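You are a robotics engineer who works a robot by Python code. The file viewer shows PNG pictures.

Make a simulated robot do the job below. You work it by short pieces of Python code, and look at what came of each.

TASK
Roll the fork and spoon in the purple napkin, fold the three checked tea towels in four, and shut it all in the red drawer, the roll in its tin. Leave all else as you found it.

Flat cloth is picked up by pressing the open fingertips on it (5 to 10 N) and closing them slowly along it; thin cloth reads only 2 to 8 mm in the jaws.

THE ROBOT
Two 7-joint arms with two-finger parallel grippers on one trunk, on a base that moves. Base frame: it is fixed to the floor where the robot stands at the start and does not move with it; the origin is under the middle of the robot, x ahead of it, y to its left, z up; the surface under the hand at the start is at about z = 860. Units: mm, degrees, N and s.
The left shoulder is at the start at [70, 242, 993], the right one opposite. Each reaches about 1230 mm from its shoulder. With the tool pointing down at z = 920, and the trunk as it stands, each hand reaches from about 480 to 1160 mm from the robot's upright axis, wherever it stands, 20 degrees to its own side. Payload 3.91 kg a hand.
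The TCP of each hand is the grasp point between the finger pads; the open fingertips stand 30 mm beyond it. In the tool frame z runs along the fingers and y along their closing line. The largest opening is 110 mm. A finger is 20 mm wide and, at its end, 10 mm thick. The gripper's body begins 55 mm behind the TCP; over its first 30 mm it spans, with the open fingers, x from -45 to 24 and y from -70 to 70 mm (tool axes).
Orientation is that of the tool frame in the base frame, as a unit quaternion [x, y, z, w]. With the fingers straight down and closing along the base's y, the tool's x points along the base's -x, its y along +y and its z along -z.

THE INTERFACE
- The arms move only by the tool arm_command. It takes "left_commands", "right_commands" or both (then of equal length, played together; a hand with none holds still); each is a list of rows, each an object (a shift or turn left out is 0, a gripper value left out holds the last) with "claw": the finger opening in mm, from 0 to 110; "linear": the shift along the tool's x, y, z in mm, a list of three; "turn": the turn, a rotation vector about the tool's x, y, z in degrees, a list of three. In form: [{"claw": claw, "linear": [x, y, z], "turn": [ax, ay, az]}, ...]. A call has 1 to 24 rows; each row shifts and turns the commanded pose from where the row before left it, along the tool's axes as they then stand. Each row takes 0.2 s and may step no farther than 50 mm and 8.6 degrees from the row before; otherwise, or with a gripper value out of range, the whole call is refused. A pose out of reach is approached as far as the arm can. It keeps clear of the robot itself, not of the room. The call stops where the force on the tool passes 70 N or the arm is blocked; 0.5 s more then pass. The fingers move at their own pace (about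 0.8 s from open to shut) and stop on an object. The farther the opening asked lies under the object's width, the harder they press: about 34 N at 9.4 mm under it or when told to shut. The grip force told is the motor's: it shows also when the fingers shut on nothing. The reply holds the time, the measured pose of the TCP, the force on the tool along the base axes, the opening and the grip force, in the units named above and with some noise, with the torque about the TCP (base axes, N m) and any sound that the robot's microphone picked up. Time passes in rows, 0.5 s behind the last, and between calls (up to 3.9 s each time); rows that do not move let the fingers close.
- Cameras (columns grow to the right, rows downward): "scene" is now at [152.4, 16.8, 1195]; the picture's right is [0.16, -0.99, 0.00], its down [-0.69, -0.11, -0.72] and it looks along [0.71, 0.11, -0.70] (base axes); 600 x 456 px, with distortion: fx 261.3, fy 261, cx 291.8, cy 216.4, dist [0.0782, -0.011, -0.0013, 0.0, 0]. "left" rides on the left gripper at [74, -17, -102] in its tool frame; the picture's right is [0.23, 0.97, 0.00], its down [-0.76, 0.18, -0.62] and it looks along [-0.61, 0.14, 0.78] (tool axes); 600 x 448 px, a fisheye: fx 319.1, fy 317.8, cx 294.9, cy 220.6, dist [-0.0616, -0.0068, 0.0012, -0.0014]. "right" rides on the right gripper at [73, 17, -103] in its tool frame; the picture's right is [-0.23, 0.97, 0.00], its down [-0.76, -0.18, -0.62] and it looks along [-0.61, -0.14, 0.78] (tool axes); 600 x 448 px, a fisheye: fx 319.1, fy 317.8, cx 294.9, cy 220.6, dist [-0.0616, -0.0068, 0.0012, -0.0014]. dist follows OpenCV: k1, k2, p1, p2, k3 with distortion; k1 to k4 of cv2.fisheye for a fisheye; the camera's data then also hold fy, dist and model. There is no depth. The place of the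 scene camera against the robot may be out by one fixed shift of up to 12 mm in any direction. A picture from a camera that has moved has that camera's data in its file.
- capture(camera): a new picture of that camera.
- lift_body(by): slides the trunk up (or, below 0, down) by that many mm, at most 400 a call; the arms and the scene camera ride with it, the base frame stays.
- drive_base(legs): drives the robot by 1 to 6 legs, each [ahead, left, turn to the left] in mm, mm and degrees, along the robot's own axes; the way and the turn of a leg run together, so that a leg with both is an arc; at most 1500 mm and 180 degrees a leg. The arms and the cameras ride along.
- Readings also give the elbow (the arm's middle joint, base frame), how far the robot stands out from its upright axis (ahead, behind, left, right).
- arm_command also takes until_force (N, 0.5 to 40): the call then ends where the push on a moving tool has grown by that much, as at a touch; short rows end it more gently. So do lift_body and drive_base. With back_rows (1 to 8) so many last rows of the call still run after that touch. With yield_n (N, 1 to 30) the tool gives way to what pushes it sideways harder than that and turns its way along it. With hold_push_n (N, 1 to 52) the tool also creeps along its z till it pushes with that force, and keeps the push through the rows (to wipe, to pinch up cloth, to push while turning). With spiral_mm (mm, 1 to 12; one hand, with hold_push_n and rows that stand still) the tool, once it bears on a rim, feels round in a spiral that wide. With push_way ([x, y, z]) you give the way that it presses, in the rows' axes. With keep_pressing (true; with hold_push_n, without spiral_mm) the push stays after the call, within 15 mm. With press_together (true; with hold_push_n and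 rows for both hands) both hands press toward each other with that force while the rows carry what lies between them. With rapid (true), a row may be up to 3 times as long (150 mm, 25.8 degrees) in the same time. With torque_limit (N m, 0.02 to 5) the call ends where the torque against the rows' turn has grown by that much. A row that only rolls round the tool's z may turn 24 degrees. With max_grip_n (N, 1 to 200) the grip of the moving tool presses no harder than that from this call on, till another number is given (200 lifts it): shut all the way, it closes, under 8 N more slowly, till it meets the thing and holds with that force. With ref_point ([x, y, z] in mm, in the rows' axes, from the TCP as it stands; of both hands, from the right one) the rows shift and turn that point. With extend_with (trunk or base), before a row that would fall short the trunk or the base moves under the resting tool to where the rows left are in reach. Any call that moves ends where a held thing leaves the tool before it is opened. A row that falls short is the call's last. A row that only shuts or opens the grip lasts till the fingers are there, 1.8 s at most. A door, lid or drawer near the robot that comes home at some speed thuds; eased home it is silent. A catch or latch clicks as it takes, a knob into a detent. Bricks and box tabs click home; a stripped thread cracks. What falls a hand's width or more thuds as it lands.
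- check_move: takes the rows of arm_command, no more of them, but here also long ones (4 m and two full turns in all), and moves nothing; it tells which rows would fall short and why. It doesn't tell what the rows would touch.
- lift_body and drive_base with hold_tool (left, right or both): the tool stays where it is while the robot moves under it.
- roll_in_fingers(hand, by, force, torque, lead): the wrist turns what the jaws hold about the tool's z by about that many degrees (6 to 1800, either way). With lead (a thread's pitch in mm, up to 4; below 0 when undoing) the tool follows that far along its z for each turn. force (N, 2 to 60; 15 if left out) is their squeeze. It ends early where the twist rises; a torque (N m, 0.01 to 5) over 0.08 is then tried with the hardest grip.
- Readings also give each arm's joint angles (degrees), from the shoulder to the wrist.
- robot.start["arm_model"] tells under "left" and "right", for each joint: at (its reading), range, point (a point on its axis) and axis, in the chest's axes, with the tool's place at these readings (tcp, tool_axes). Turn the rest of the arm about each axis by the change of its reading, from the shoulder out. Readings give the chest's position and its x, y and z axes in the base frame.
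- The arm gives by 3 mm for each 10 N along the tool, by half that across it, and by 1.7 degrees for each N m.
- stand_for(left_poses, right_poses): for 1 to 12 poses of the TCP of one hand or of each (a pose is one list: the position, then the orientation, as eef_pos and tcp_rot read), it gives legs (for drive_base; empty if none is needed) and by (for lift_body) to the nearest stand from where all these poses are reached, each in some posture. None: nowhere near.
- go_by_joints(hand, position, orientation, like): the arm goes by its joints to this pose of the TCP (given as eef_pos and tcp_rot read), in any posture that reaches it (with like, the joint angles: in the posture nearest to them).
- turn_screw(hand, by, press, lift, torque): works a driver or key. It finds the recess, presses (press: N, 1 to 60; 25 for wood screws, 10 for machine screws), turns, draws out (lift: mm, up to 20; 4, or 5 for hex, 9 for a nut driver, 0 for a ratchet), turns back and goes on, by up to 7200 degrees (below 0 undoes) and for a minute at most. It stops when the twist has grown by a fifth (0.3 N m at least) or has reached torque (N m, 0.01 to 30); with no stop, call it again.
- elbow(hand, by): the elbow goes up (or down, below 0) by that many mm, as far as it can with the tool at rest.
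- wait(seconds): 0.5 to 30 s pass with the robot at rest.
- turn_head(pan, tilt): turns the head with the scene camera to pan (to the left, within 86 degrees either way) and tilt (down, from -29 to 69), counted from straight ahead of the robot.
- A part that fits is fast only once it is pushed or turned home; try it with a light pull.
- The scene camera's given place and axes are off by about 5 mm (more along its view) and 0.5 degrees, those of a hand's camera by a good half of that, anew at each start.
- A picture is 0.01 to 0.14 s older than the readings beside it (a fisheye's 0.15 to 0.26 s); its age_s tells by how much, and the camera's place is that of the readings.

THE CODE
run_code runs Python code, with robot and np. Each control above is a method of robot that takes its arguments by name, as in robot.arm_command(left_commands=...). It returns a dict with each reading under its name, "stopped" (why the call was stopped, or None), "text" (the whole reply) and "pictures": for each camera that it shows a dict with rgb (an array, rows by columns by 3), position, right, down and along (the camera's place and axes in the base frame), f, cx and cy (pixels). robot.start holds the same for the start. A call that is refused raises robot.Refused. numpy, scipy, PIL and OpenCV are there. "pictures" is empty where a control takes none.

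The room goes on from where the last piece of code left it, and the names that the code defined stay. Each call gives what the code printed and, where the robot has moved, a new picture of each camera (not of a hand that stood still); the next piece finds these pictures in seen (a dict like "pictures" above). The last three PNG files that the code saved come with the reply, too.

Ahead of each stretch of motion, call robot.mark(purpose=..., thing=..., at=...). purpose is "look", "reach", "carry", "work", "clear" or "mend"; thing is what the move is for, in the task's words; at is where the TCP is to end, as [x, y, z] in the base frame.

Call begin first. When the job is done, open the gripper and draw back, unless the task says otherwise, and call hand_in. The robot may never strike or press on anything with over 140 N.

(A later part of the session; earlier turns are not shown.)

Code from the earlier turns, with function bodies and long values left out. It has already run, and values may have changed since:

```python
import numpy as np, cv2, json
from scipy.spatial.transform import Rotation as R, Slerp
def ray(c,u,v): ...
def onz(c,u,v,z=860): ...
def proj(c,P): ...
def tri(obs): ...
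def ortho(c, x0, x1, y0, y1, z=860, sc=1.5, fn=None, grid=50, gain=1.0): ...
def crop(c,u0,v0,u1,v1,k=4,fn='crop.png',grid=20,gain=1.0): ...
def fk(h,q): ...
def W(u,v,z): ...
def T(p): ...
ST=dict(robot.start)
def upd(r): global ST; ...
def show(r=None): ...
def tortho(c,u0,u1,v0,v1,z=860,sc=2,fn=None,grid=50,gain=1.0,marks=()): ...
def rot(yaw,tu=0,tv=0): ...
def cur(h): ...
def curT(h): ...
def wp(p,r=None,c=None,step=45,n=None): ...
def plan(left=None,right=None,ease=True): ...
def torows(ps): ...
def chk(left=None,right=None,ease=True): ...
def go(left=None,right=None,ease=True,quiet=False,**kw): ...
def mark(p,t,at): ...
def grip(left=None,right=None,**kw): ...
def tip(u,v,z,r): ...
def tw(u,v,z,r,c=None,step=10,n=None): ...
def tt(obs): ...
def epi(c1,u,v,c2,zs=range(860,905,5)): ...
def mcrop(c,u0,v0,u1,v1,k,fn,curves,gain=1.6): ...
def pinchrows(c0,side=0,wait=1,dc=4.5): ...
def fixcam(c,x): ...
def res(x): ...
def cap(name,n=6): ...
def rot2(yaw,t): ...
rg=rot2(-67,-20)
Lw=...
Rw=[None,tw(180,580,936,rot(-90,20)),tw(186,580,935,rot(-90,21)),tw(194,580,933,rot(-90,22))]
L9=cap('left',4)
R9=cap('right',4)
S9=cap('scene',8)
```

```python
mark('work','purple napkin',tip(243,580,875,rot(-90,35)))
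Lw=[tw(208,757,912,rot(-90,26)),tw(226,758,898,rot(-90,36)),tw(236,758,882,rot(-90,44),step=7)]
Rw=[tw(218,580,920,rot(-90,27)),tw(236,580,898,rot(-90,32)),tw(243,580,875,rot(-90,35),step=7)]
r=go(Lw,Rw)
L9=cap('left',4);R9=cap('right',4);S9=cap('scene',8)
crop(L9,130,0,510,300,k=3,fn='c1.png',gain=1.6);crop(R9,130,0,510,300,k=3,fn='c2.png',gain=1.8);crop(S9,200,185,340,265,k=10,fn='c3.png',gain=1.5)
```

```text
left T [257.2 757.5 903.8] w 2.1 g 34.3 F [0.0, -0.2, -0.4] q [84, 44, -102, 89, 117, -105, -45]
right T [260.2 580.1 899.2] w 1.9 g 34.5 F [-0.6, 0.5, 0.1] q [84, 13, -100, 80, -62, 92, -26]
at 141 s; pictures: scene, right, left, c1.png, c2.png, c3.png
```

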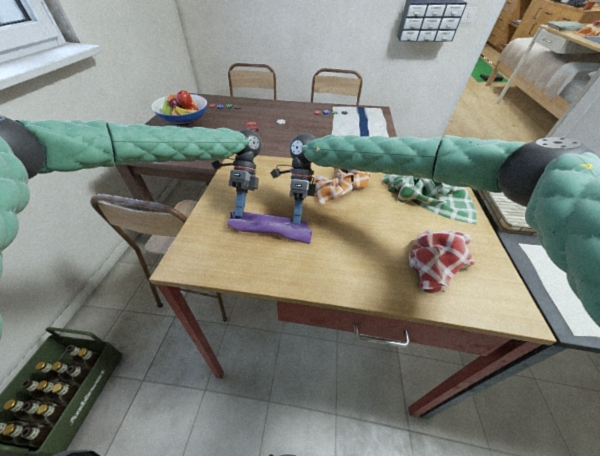

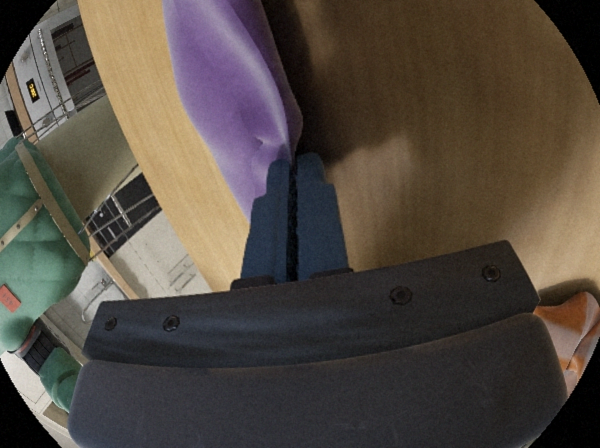

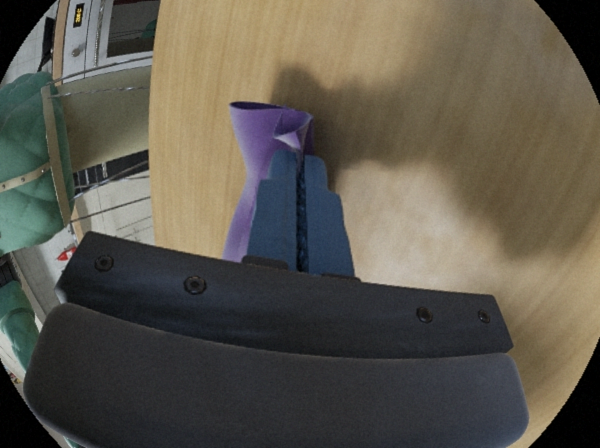

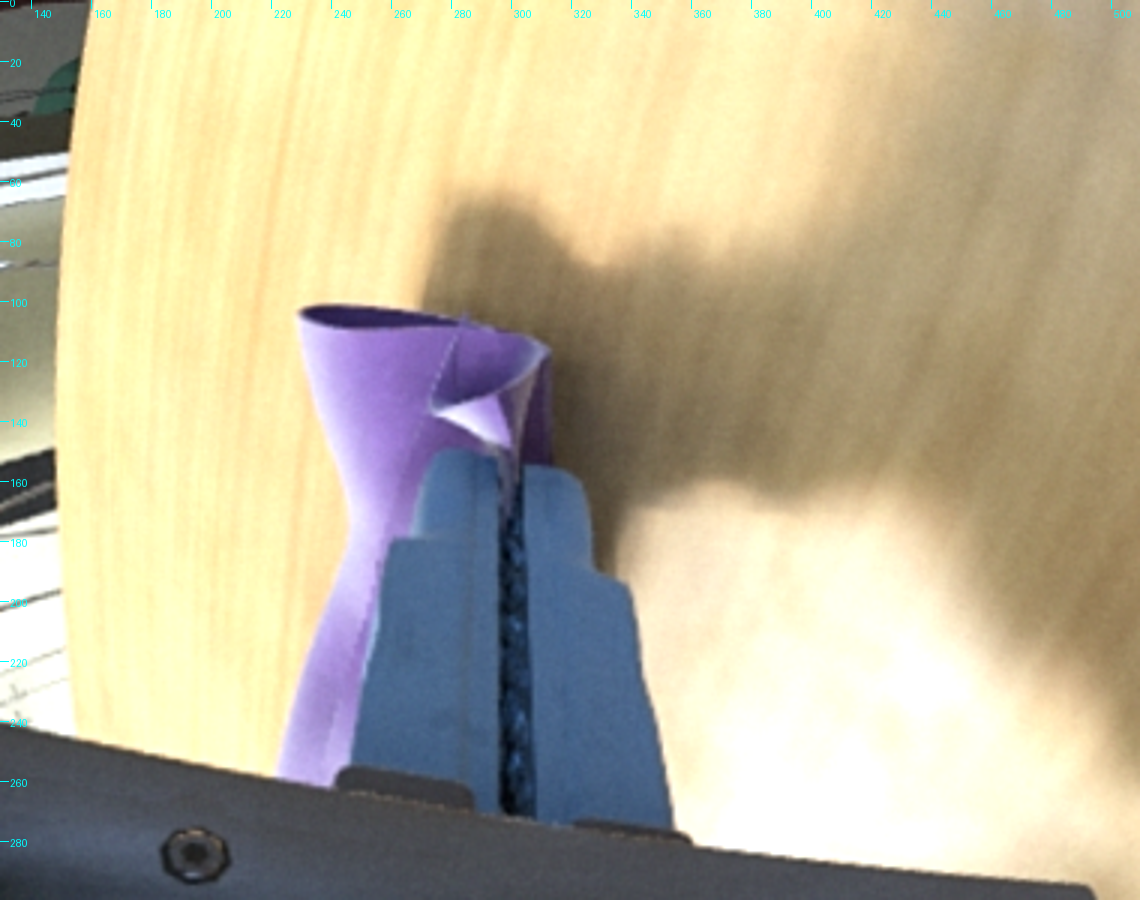

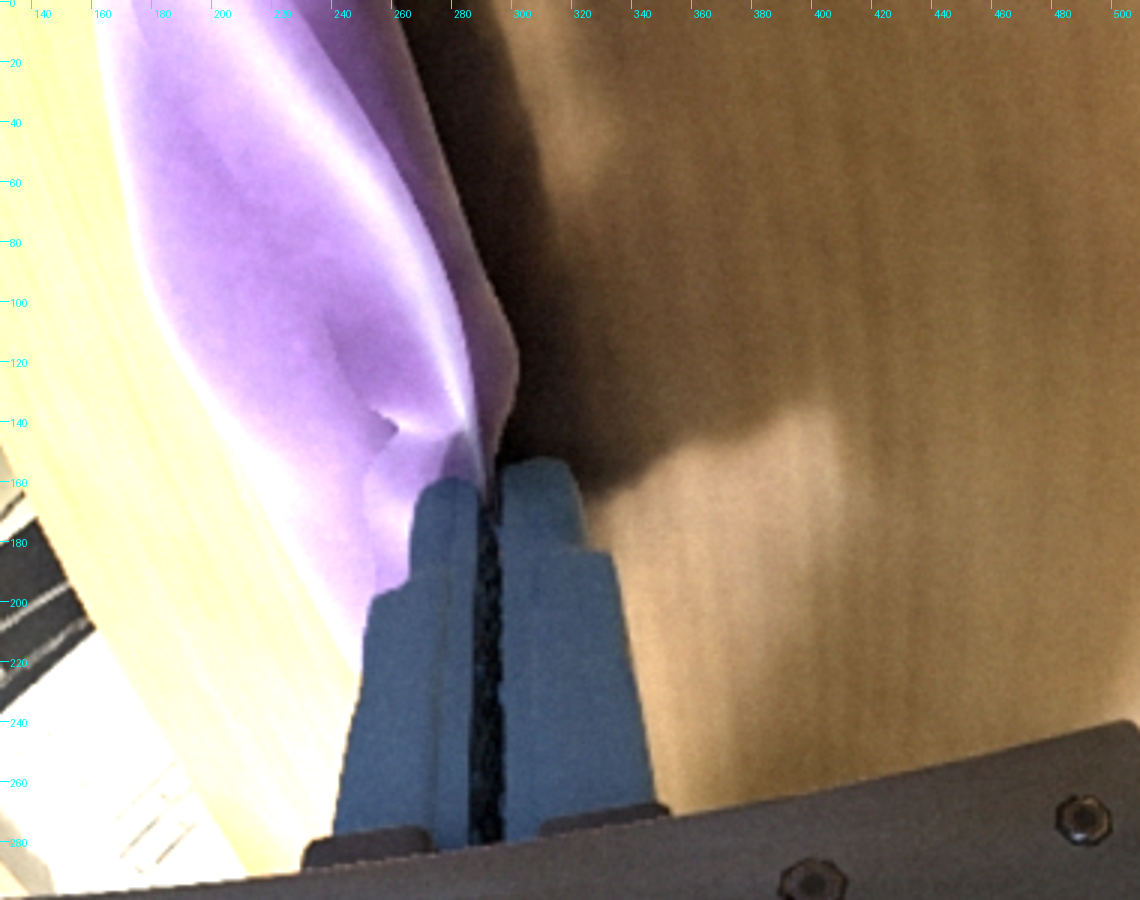

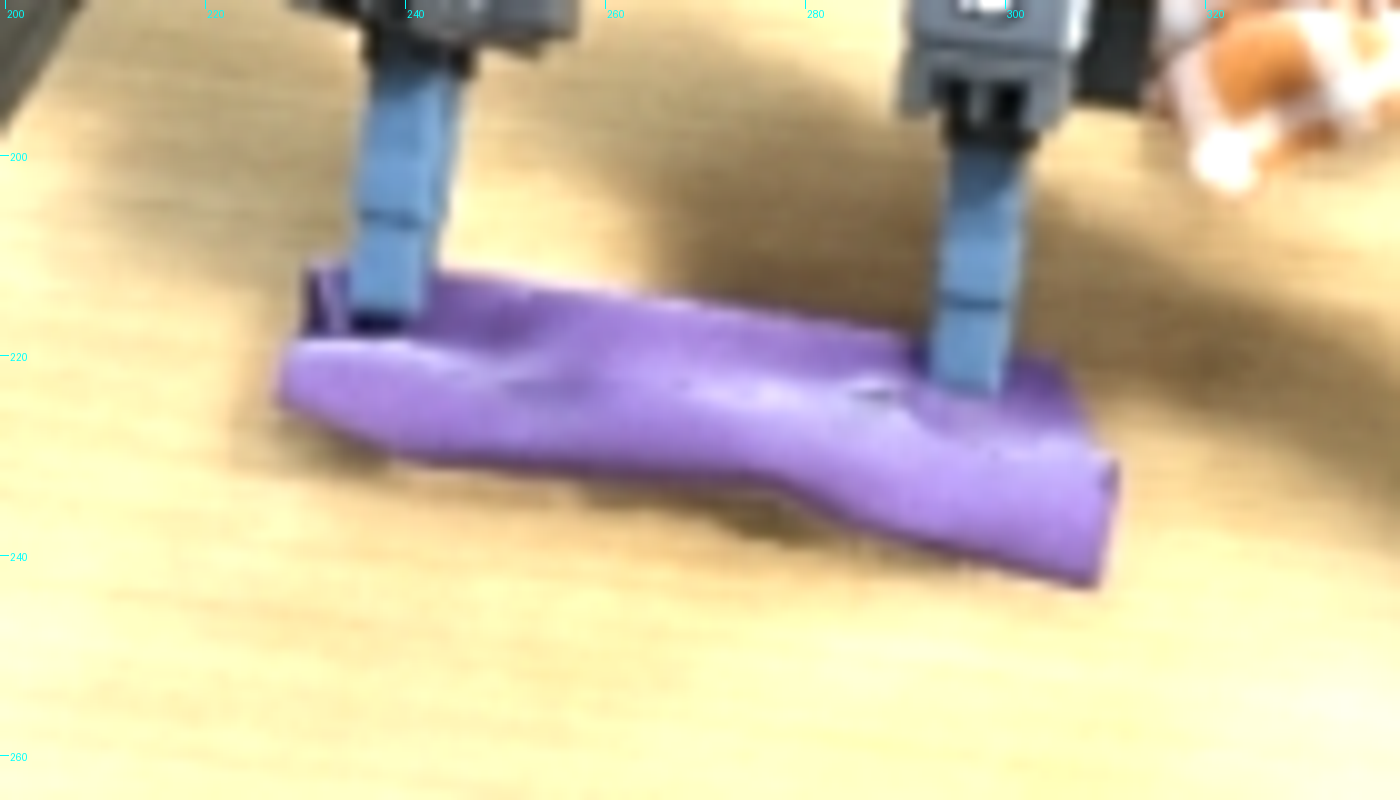

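```python
rl=rot(-90,44);rr=rot(-90,35)
r=go([tw(234,758,874,rl,step=4)],[tw(241,580,869.5,rr,step=4)],quiet=True,ease=False);print(ST['left_force'],ST['right_force'])
mark('clear','purple napkin',(235,582,965))
Lw=[tw(236,758,877,rl,12,n=2),tw(254,758,893,rl,16,step=8),wp((262,752,950),rot(-90,22),40,step=18),wp((232,745,968),rot(-90,3),64,step=22)]
Rw=[tw(242,580,872,rr,12,n=2),tw(256,580,890,rr,16,step=8),wp((262,581,948),rot(-90,18),40,step=18),wp((232,582,968),rot(-90,3),64,step=22)]
r=go(Lw,Rw,ease=False)
L9=cap('left',4);R9=cap('right',4);S9=cap('scene',8)
crop(L9,130,0,510,300,k=3,fn='c1.png',gain=1.6);crop(R9,130,0,510,300,k=3,fn='c2.png',gain=1.8);crop(S9,200,185,340,265,k=10,fn='c3.png',gain=1.5)
```

```text
[0.2, -0.4, 2.1] [-0.2, -0.1, 0.0]
left T [230.8 746.  967.5] w 63.6 g 0.1 F [0.2, -0.1, -0.1] q [91, 56, -100, 114, 88, -83, -32]
right T [231.2 581.5 968.5] w 63.8 g 0.1 F [-0.3, -0.1, 0.2] q [95, 18, -104, 101, -86, 77, -8]
at 145 s; pictures: scene, right, left, c1.png, c2.png, c3.png
```

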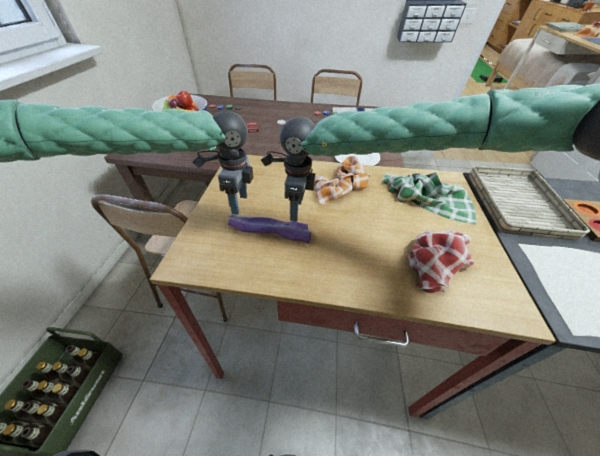

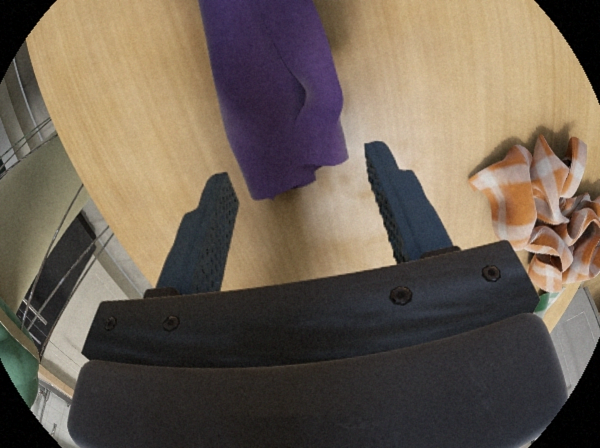

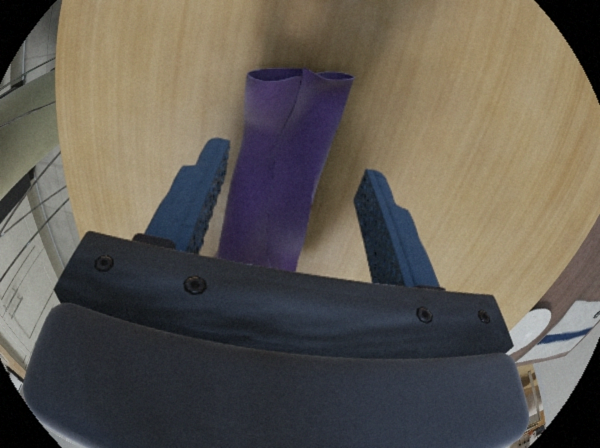

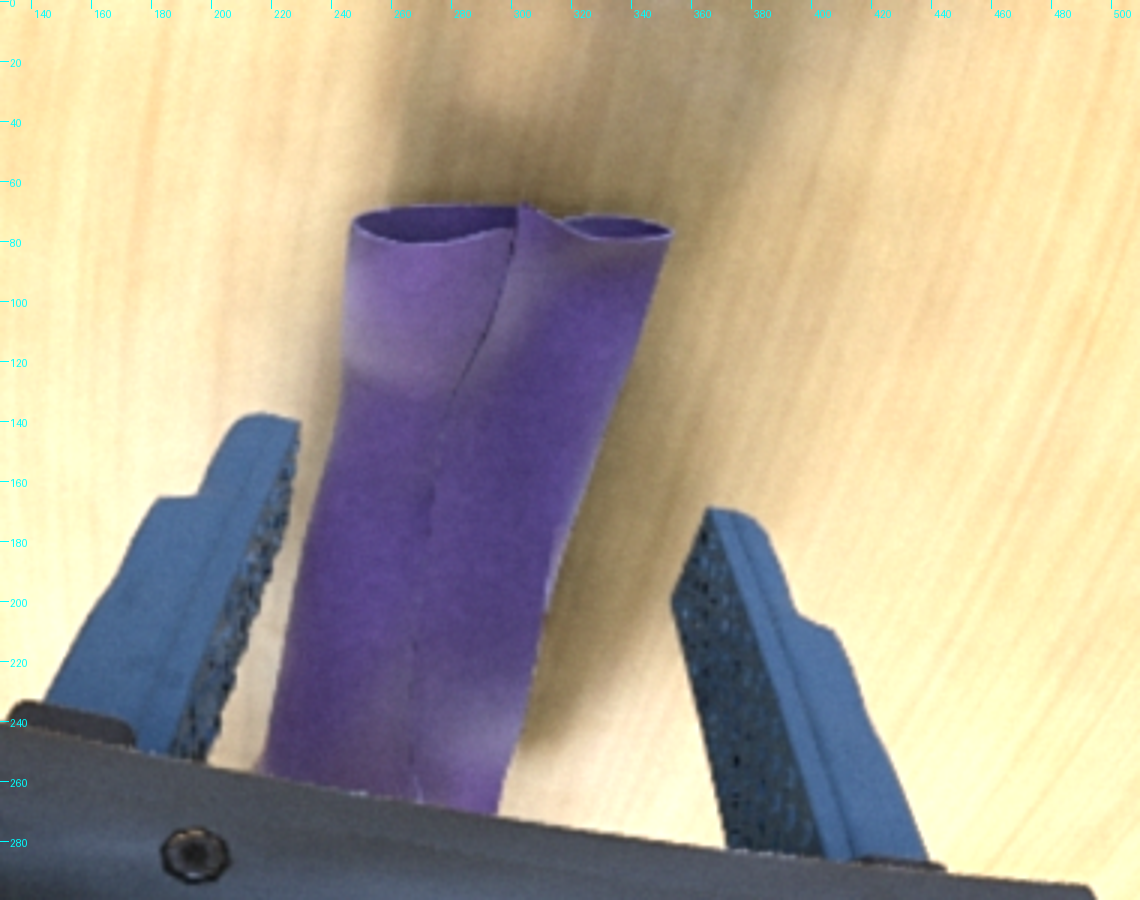

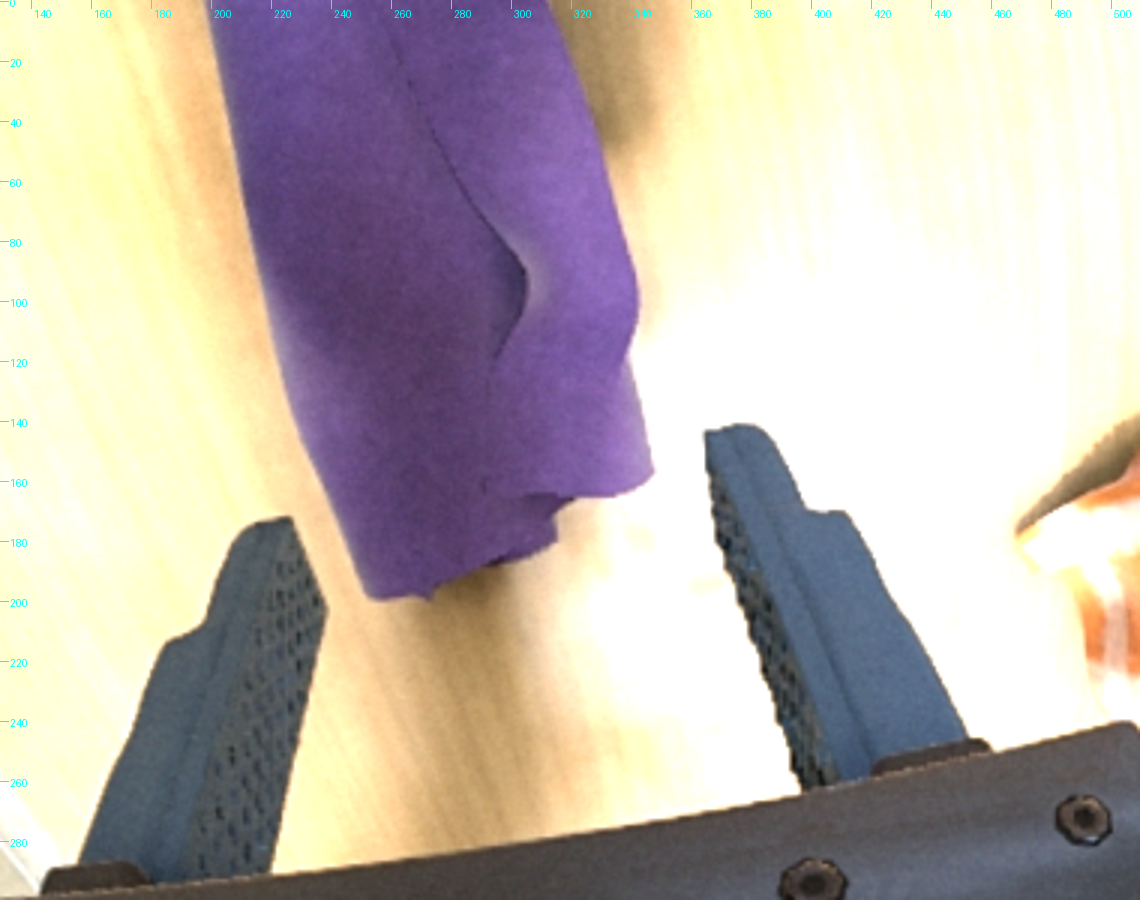

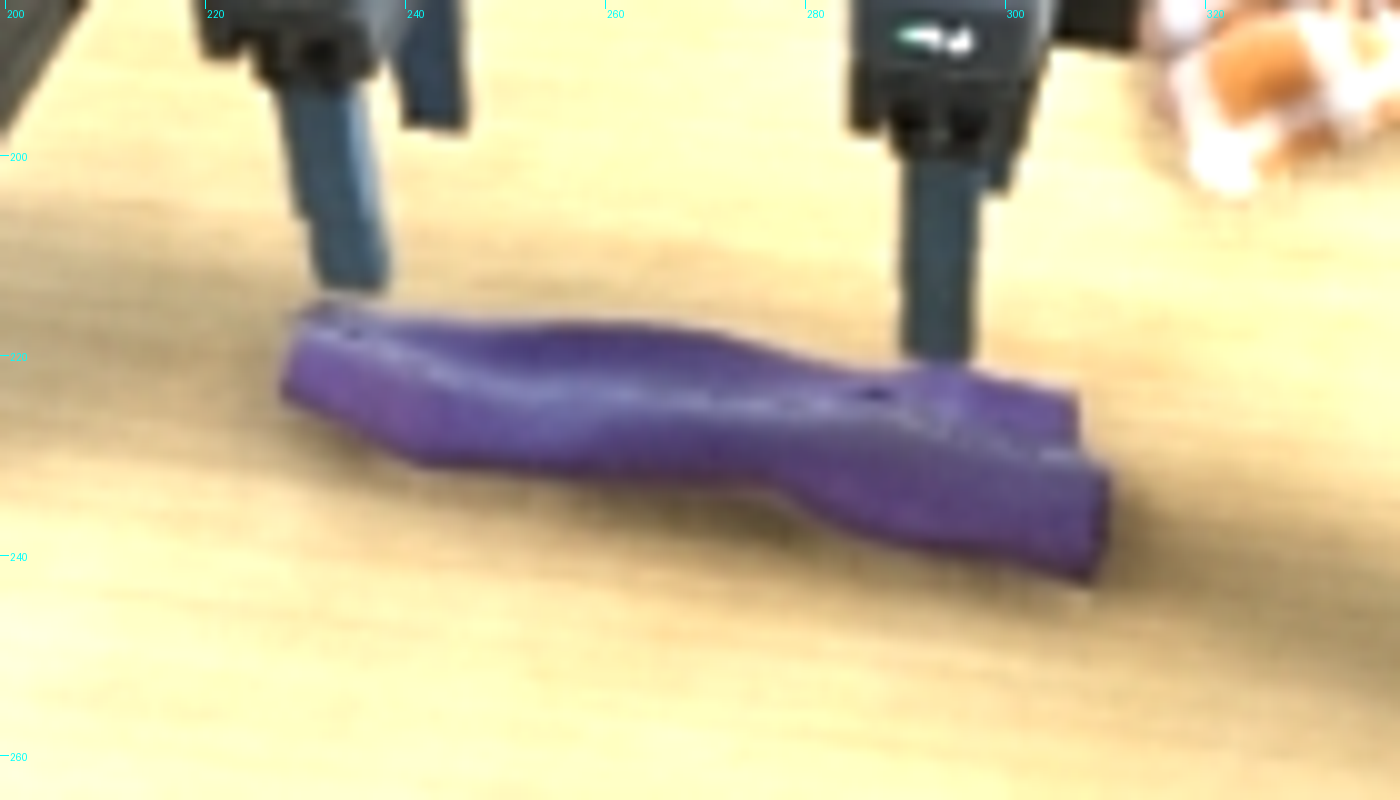

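```python
tortho(R9,150,300,490,700,z=878,fn='o1.png',sc=5,grid=10,gain=1.6)
tortho(L9,150,300,600,820,z=878,fn='o2.png',sc=5,grid=10,gain=1.6)
tortho(S9,150,300,500,820,z=878,fn='o3.png',sc=4,grid=20,gain=1.6)
print(T(L9['position']),T(R9['position']))
print(tt([(R9,305,92),(S9,287,224)]),tt([(L9,247,73),(S9,227.5,224)]),tt([(L9,354,77),(S9,232,214.5)]),tt([(R9,347,157),(S9,307,224)]),tt([(R9,253,199),(S9,308.5,243)]))
```

```text
[ 219.25268054  819.1770151  1070.7       ] [ 254.40064334  654.60271361 1070.        ]
(array([236.5, 605.5, 873.1]), array([2.8, 2.8])) (array([190.9, 777.8, 888.3]), array([0.2, 0.2])) (array([254.1, 787.6, 866.1]), array([1.8, 1.8])) (array([255.1, 547.5, 864.1]), array([1.3, 1.3])) (array([177.7, 531.4, 869.7]), array([3.9, 3.9]))
at 145 s; pictures: o1.png, o2.png, o3.png
```

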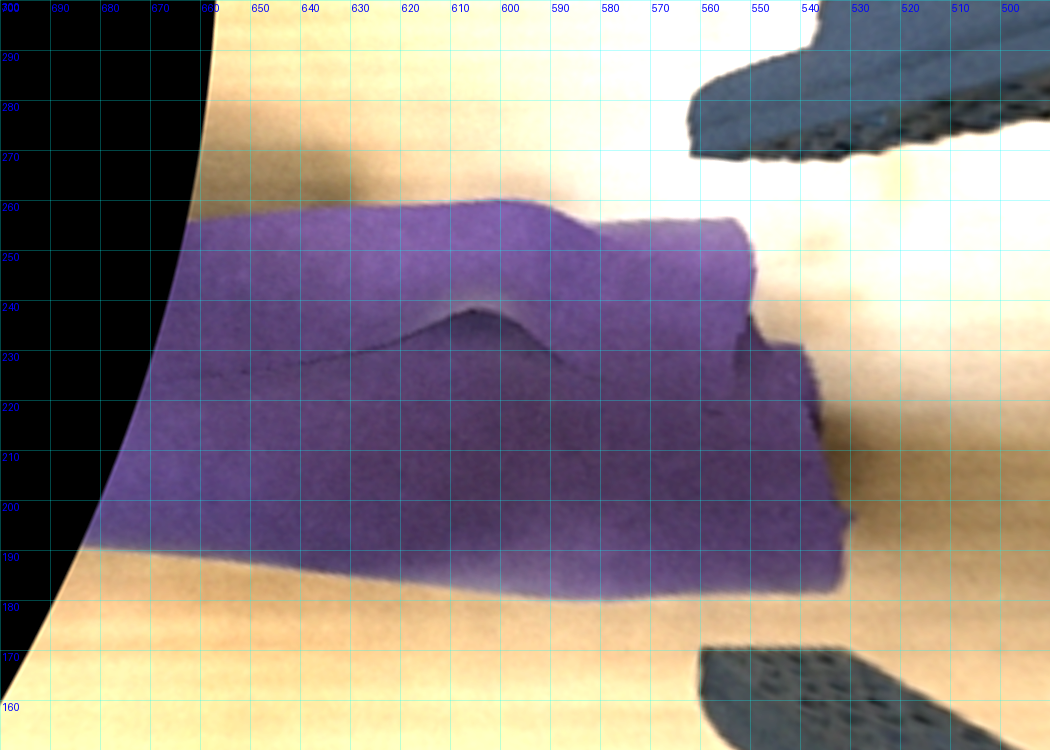

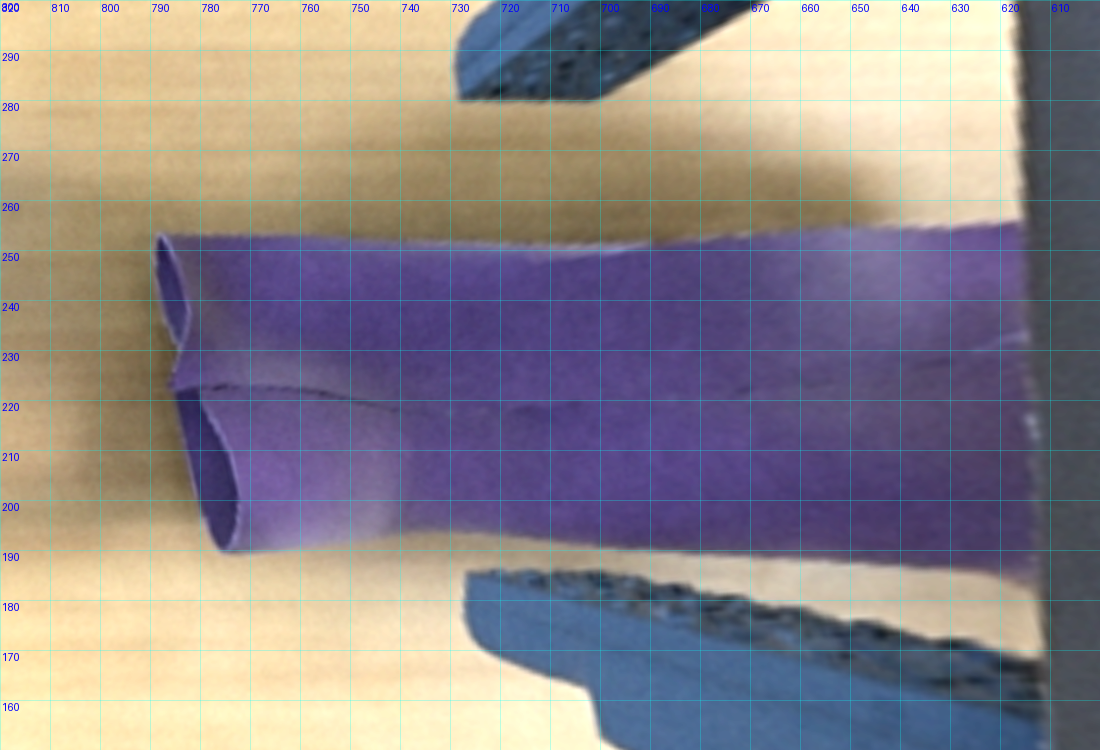

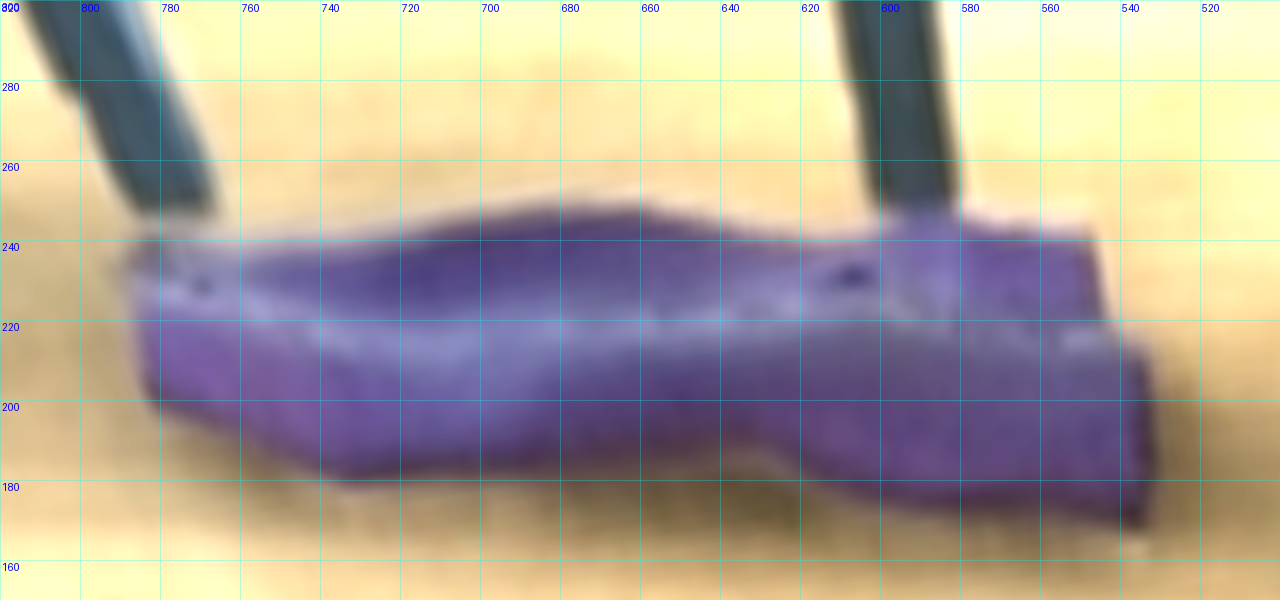

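```python
mark('reach','roll',(203,598,896))
Lw=[wp((203,752,928),rot(-90),46,step=25),wp((202,752,912),step=10)]
Rw=[wp((204,598,928),rot(-90),54,step=25),wp((203,598,912),step=10)]
r=go(Lw,Rw,quiet=True)
r=go([wp((203,752,896),step=4)],[wp((204,598,896),step=4)],ease=False,until_force=5)
L9=cap('left',4);R9=cap('right',4)
crop(L9,160,30,460,300,k=3,fn='c1.png',gain=1.6);crop(R9,150,0,450,300,k=3,fn='c2.png',gain=1.8)
```

```text
left T [203.2 751.6 896.6] w 45.6 g 0.1 F [-0.1, 0.1, 0.7] q [87, 57, -103, 117, 81, -76, -29]
right T [204.4 597.9 896.6] w 54.0 g 0.0 F [0.0, 0.2, 0.2] q [92, 16, -108, 103, -93, 72, -2]
at 150 s; pictures: scene, right, left, c1.png, c2.png
```

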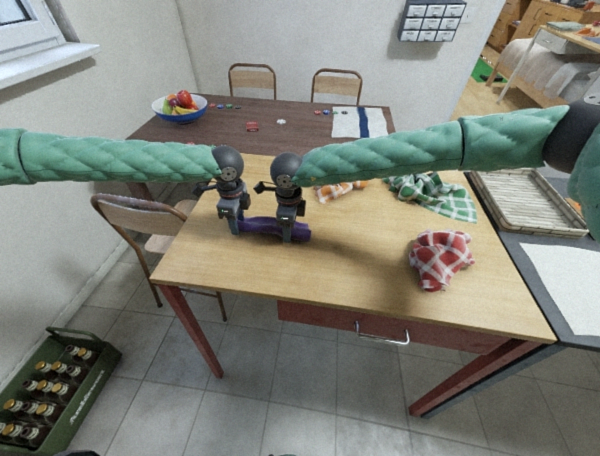

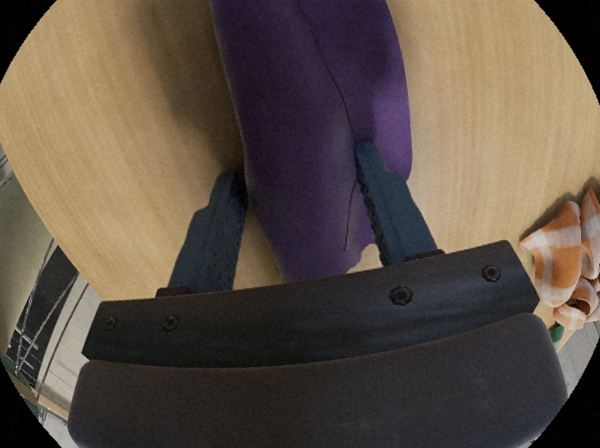

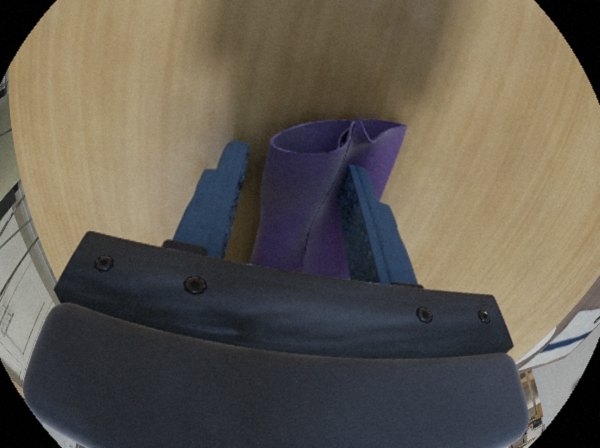

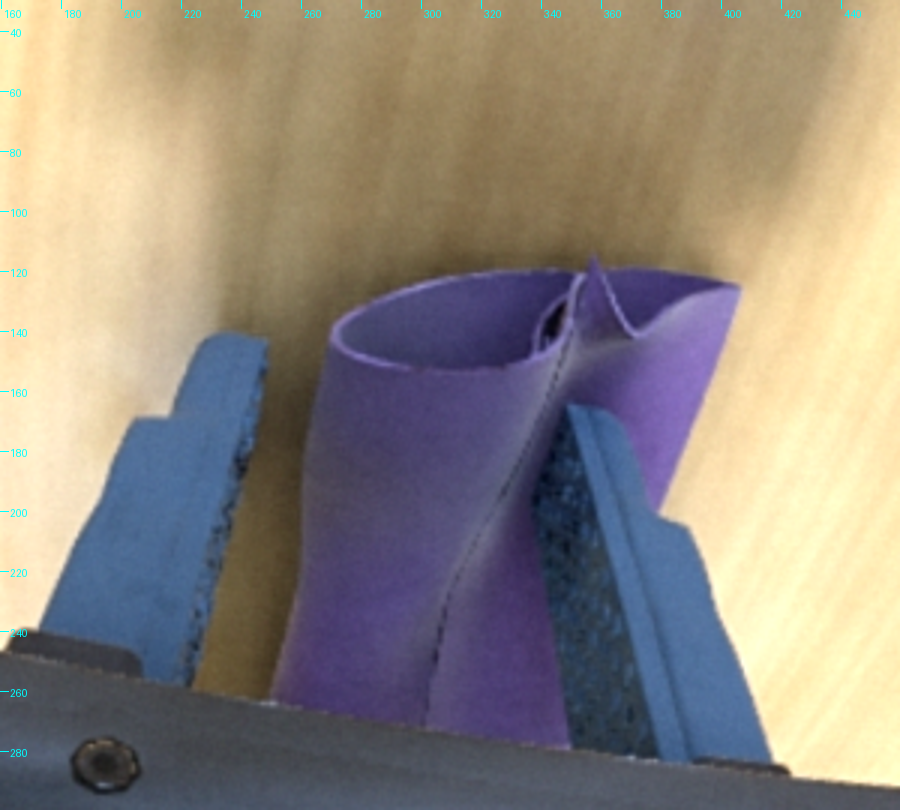

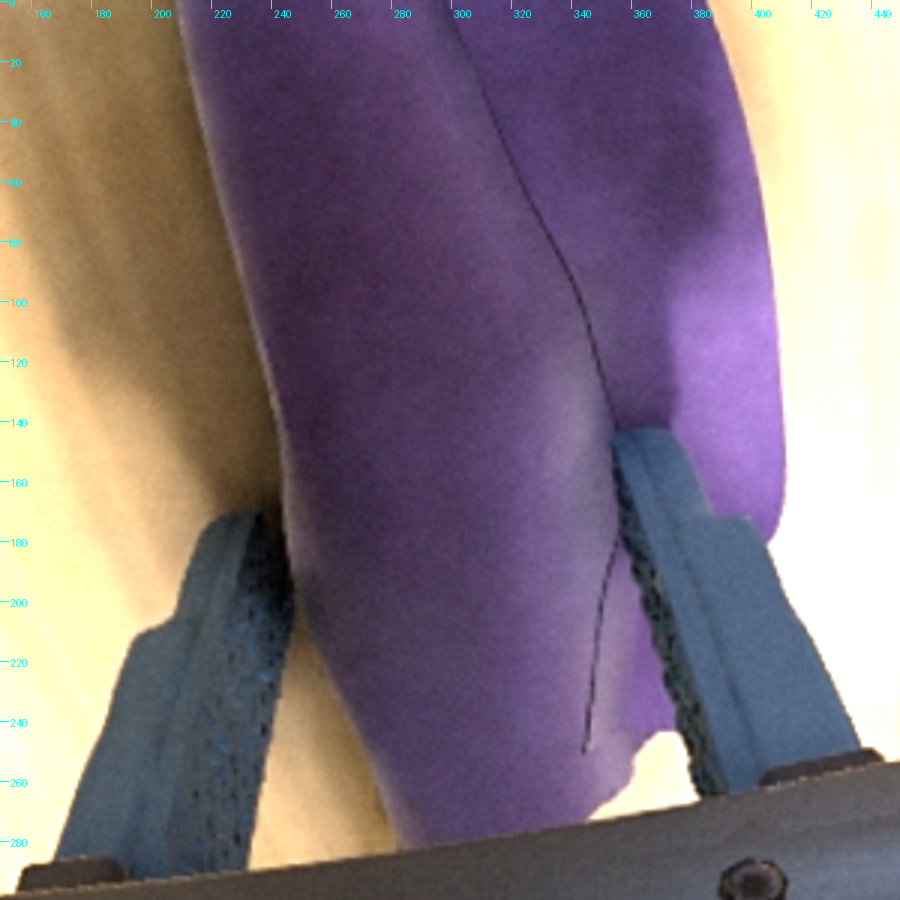

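```python
r=go([wp((206,752,897.5),c=34,n=2),wp((208,752,898),c=22,n=2),wp(None,c=0,n=1)],[wp((205,598,897.5),c=46,n=2),wp((206,598,897.5),c=38,n=2),wp(None,c=0,n=1)],ease=False)
r=grip(left=0,right=0)
mark('carry','roll',(225,598,990))
r=go([wp((210,752,920),step=8),wp((227,752,990),step=18)],[wp((208,598,920),step=8),wp((225,598,990),step=18)])
L9=cap('left',4);R9=cap('right',4);S9=cap('scene',8)
crop(L9,160,30,460,300,k=3,fn='c1.png',gain=1.6);crop(R9,150,0,450,300,k=3,fn='c2.png',gain=1.8);crop(S9,190,165,330,255,k=10,fn='c3.png',gain=1.5)
```

```text
left T [207.2 752.  900.9] w 27.0 g 33.1 F [-1.2, -0.3, 6.7] q [87, 57, -103, 117, 81, -77, -29]
right T [206.4 598.2 897. ] w 39.7 g 33.8 F [0.4, 0.9, 2.8] q [92, 16, -108, 103, -93, 73, -3]
left T [207.2 751.9 901. ] w 27.0 g 34.2 F [-1.4, -1.0, 7.7] q [87, 57, -103, 117, 81, -77, -29]
right T [206.5 598.  897. ] w 39.7 g 34.1 F [0.4, 1.3, 2.1] q [92, 16, -108, 103, -93, 73, -3]
left T [227.3 752.6 987.1] w 8.0 g 27.5 F [-1.8, -0.5, -0.7] q [93, 57, -100, 116, 88, -82, -31]
right T [224.3 597.8 990.3] w 12.0 g 33.1 F [1.4, 0.6, -0.5] q [97, 17, -103, 103, -87, 77, -5]
at 154 s; pictures: scene, right, left, c1.png, c2.png, c3.png
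```

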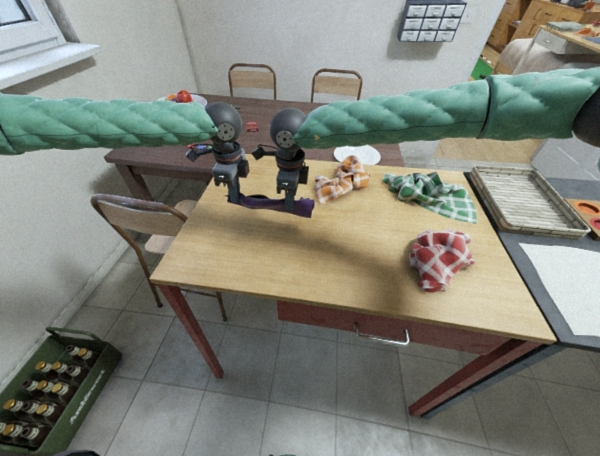

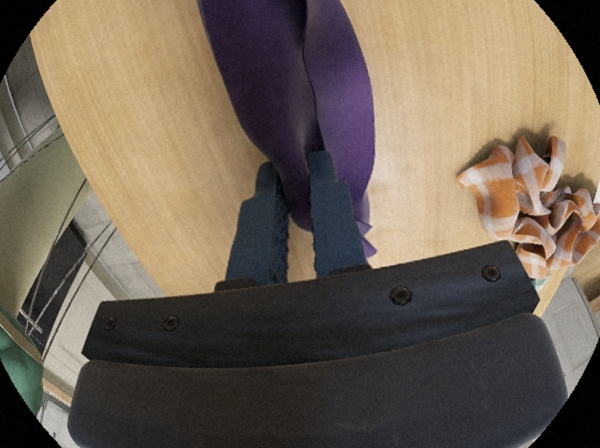

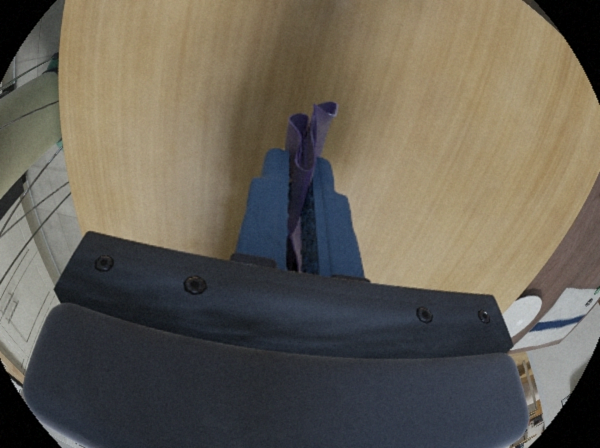

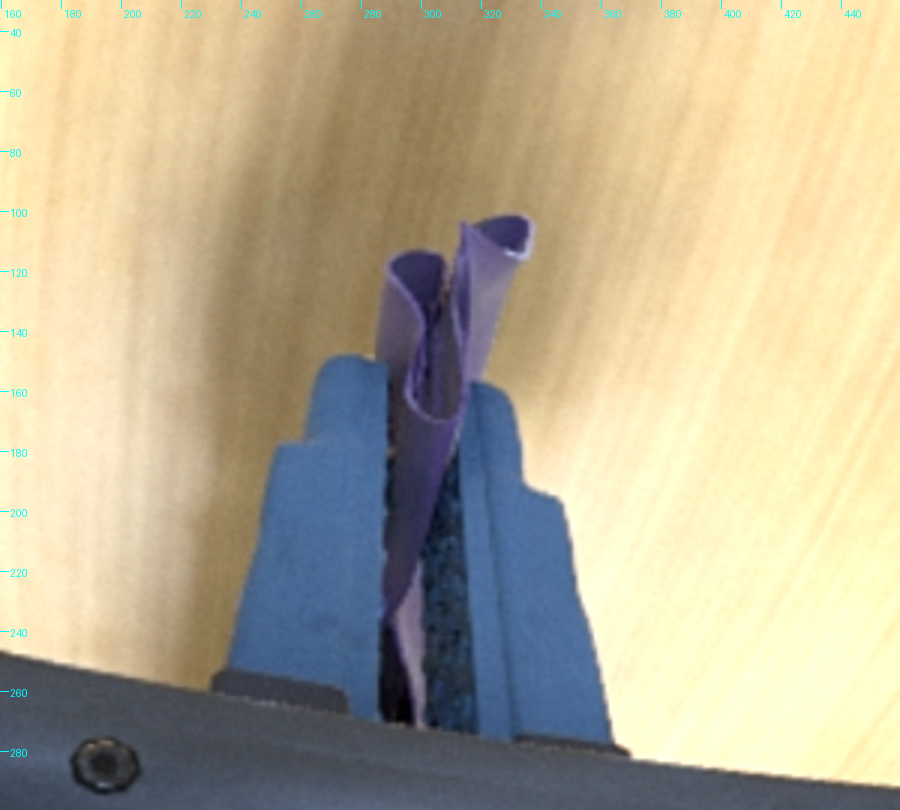

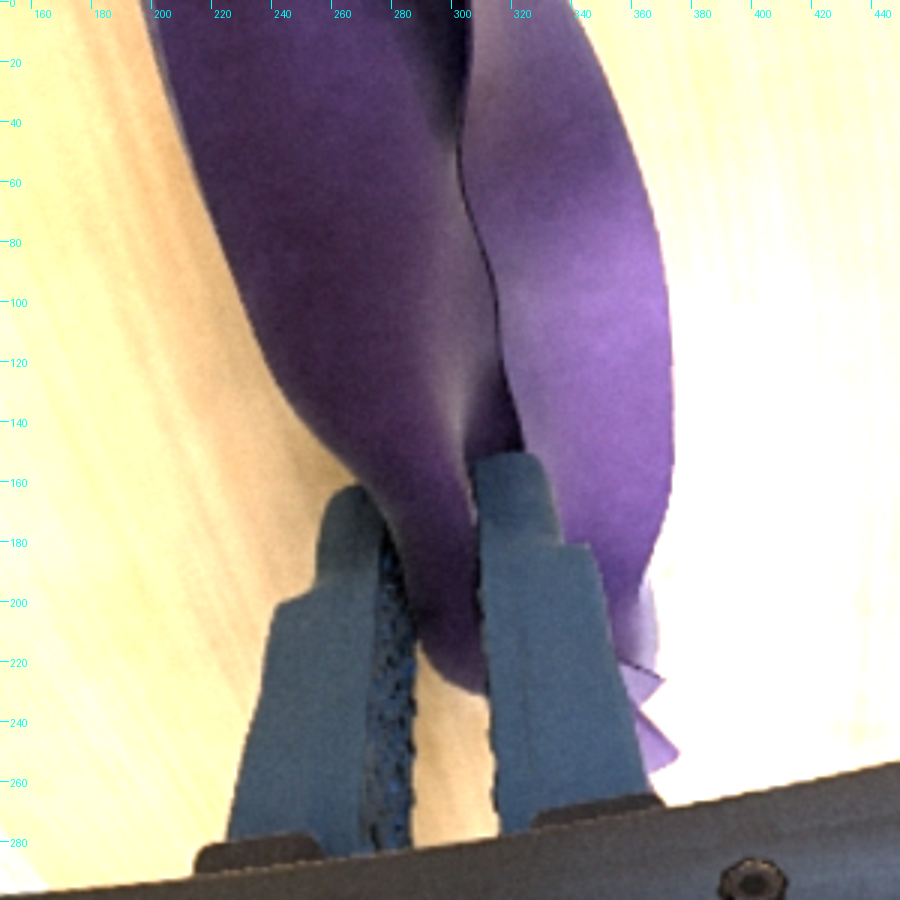

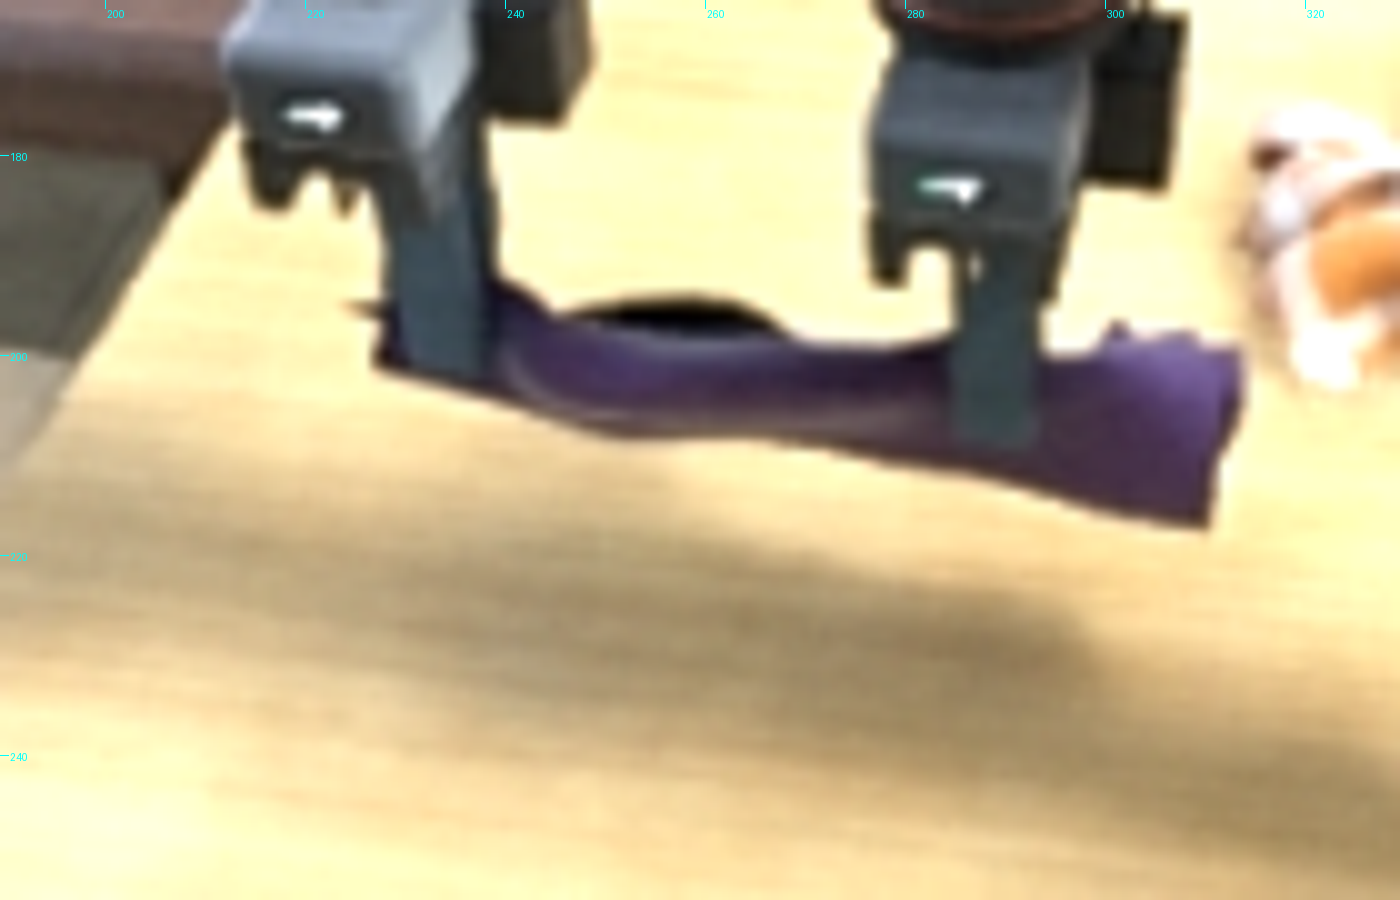

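```python
rp=rot(-90,52)
Lw=[tw(170,815,930,rp,step=14)];Rw=[tw(167,660.5,931,rp,step=14)]
chk(Lw+[tw(300,830,884,rp)],Rw+[tw(297,675.5,885,rp)])
mark('work','roll',tip(167,660,931,rp))
r=go(Lw,Rw)
L9=cap('left',4);R9=cap('right',4);S9=cap('scene',8)
crop(L9,160,30,460,300,k=3,fn='c1.png',gain=1.6);crop(R9,150,0,450,300,k=3,fn='c2.png',gain=1.8);crop(S9,160,175,300,265,k=10,fn='c3.png',gain=1.5)
```

```text
23 rows; every row is in reach
left T [193.8 814.1 948. ] w 7.0 g 24.4 F [-0.8, -0.8, -0.1] q [91, 51, -109, 96, 124, -109, -45]
right T [190.6 660.6 948.8] w 12.0 g 33.0 F [0.6, 0.6, -1.0] q [82, 7, -97, 78, -48, 98, -19]
at 157 s; pictures: scene, right, left, c1.png, c2.png, c3.png
```

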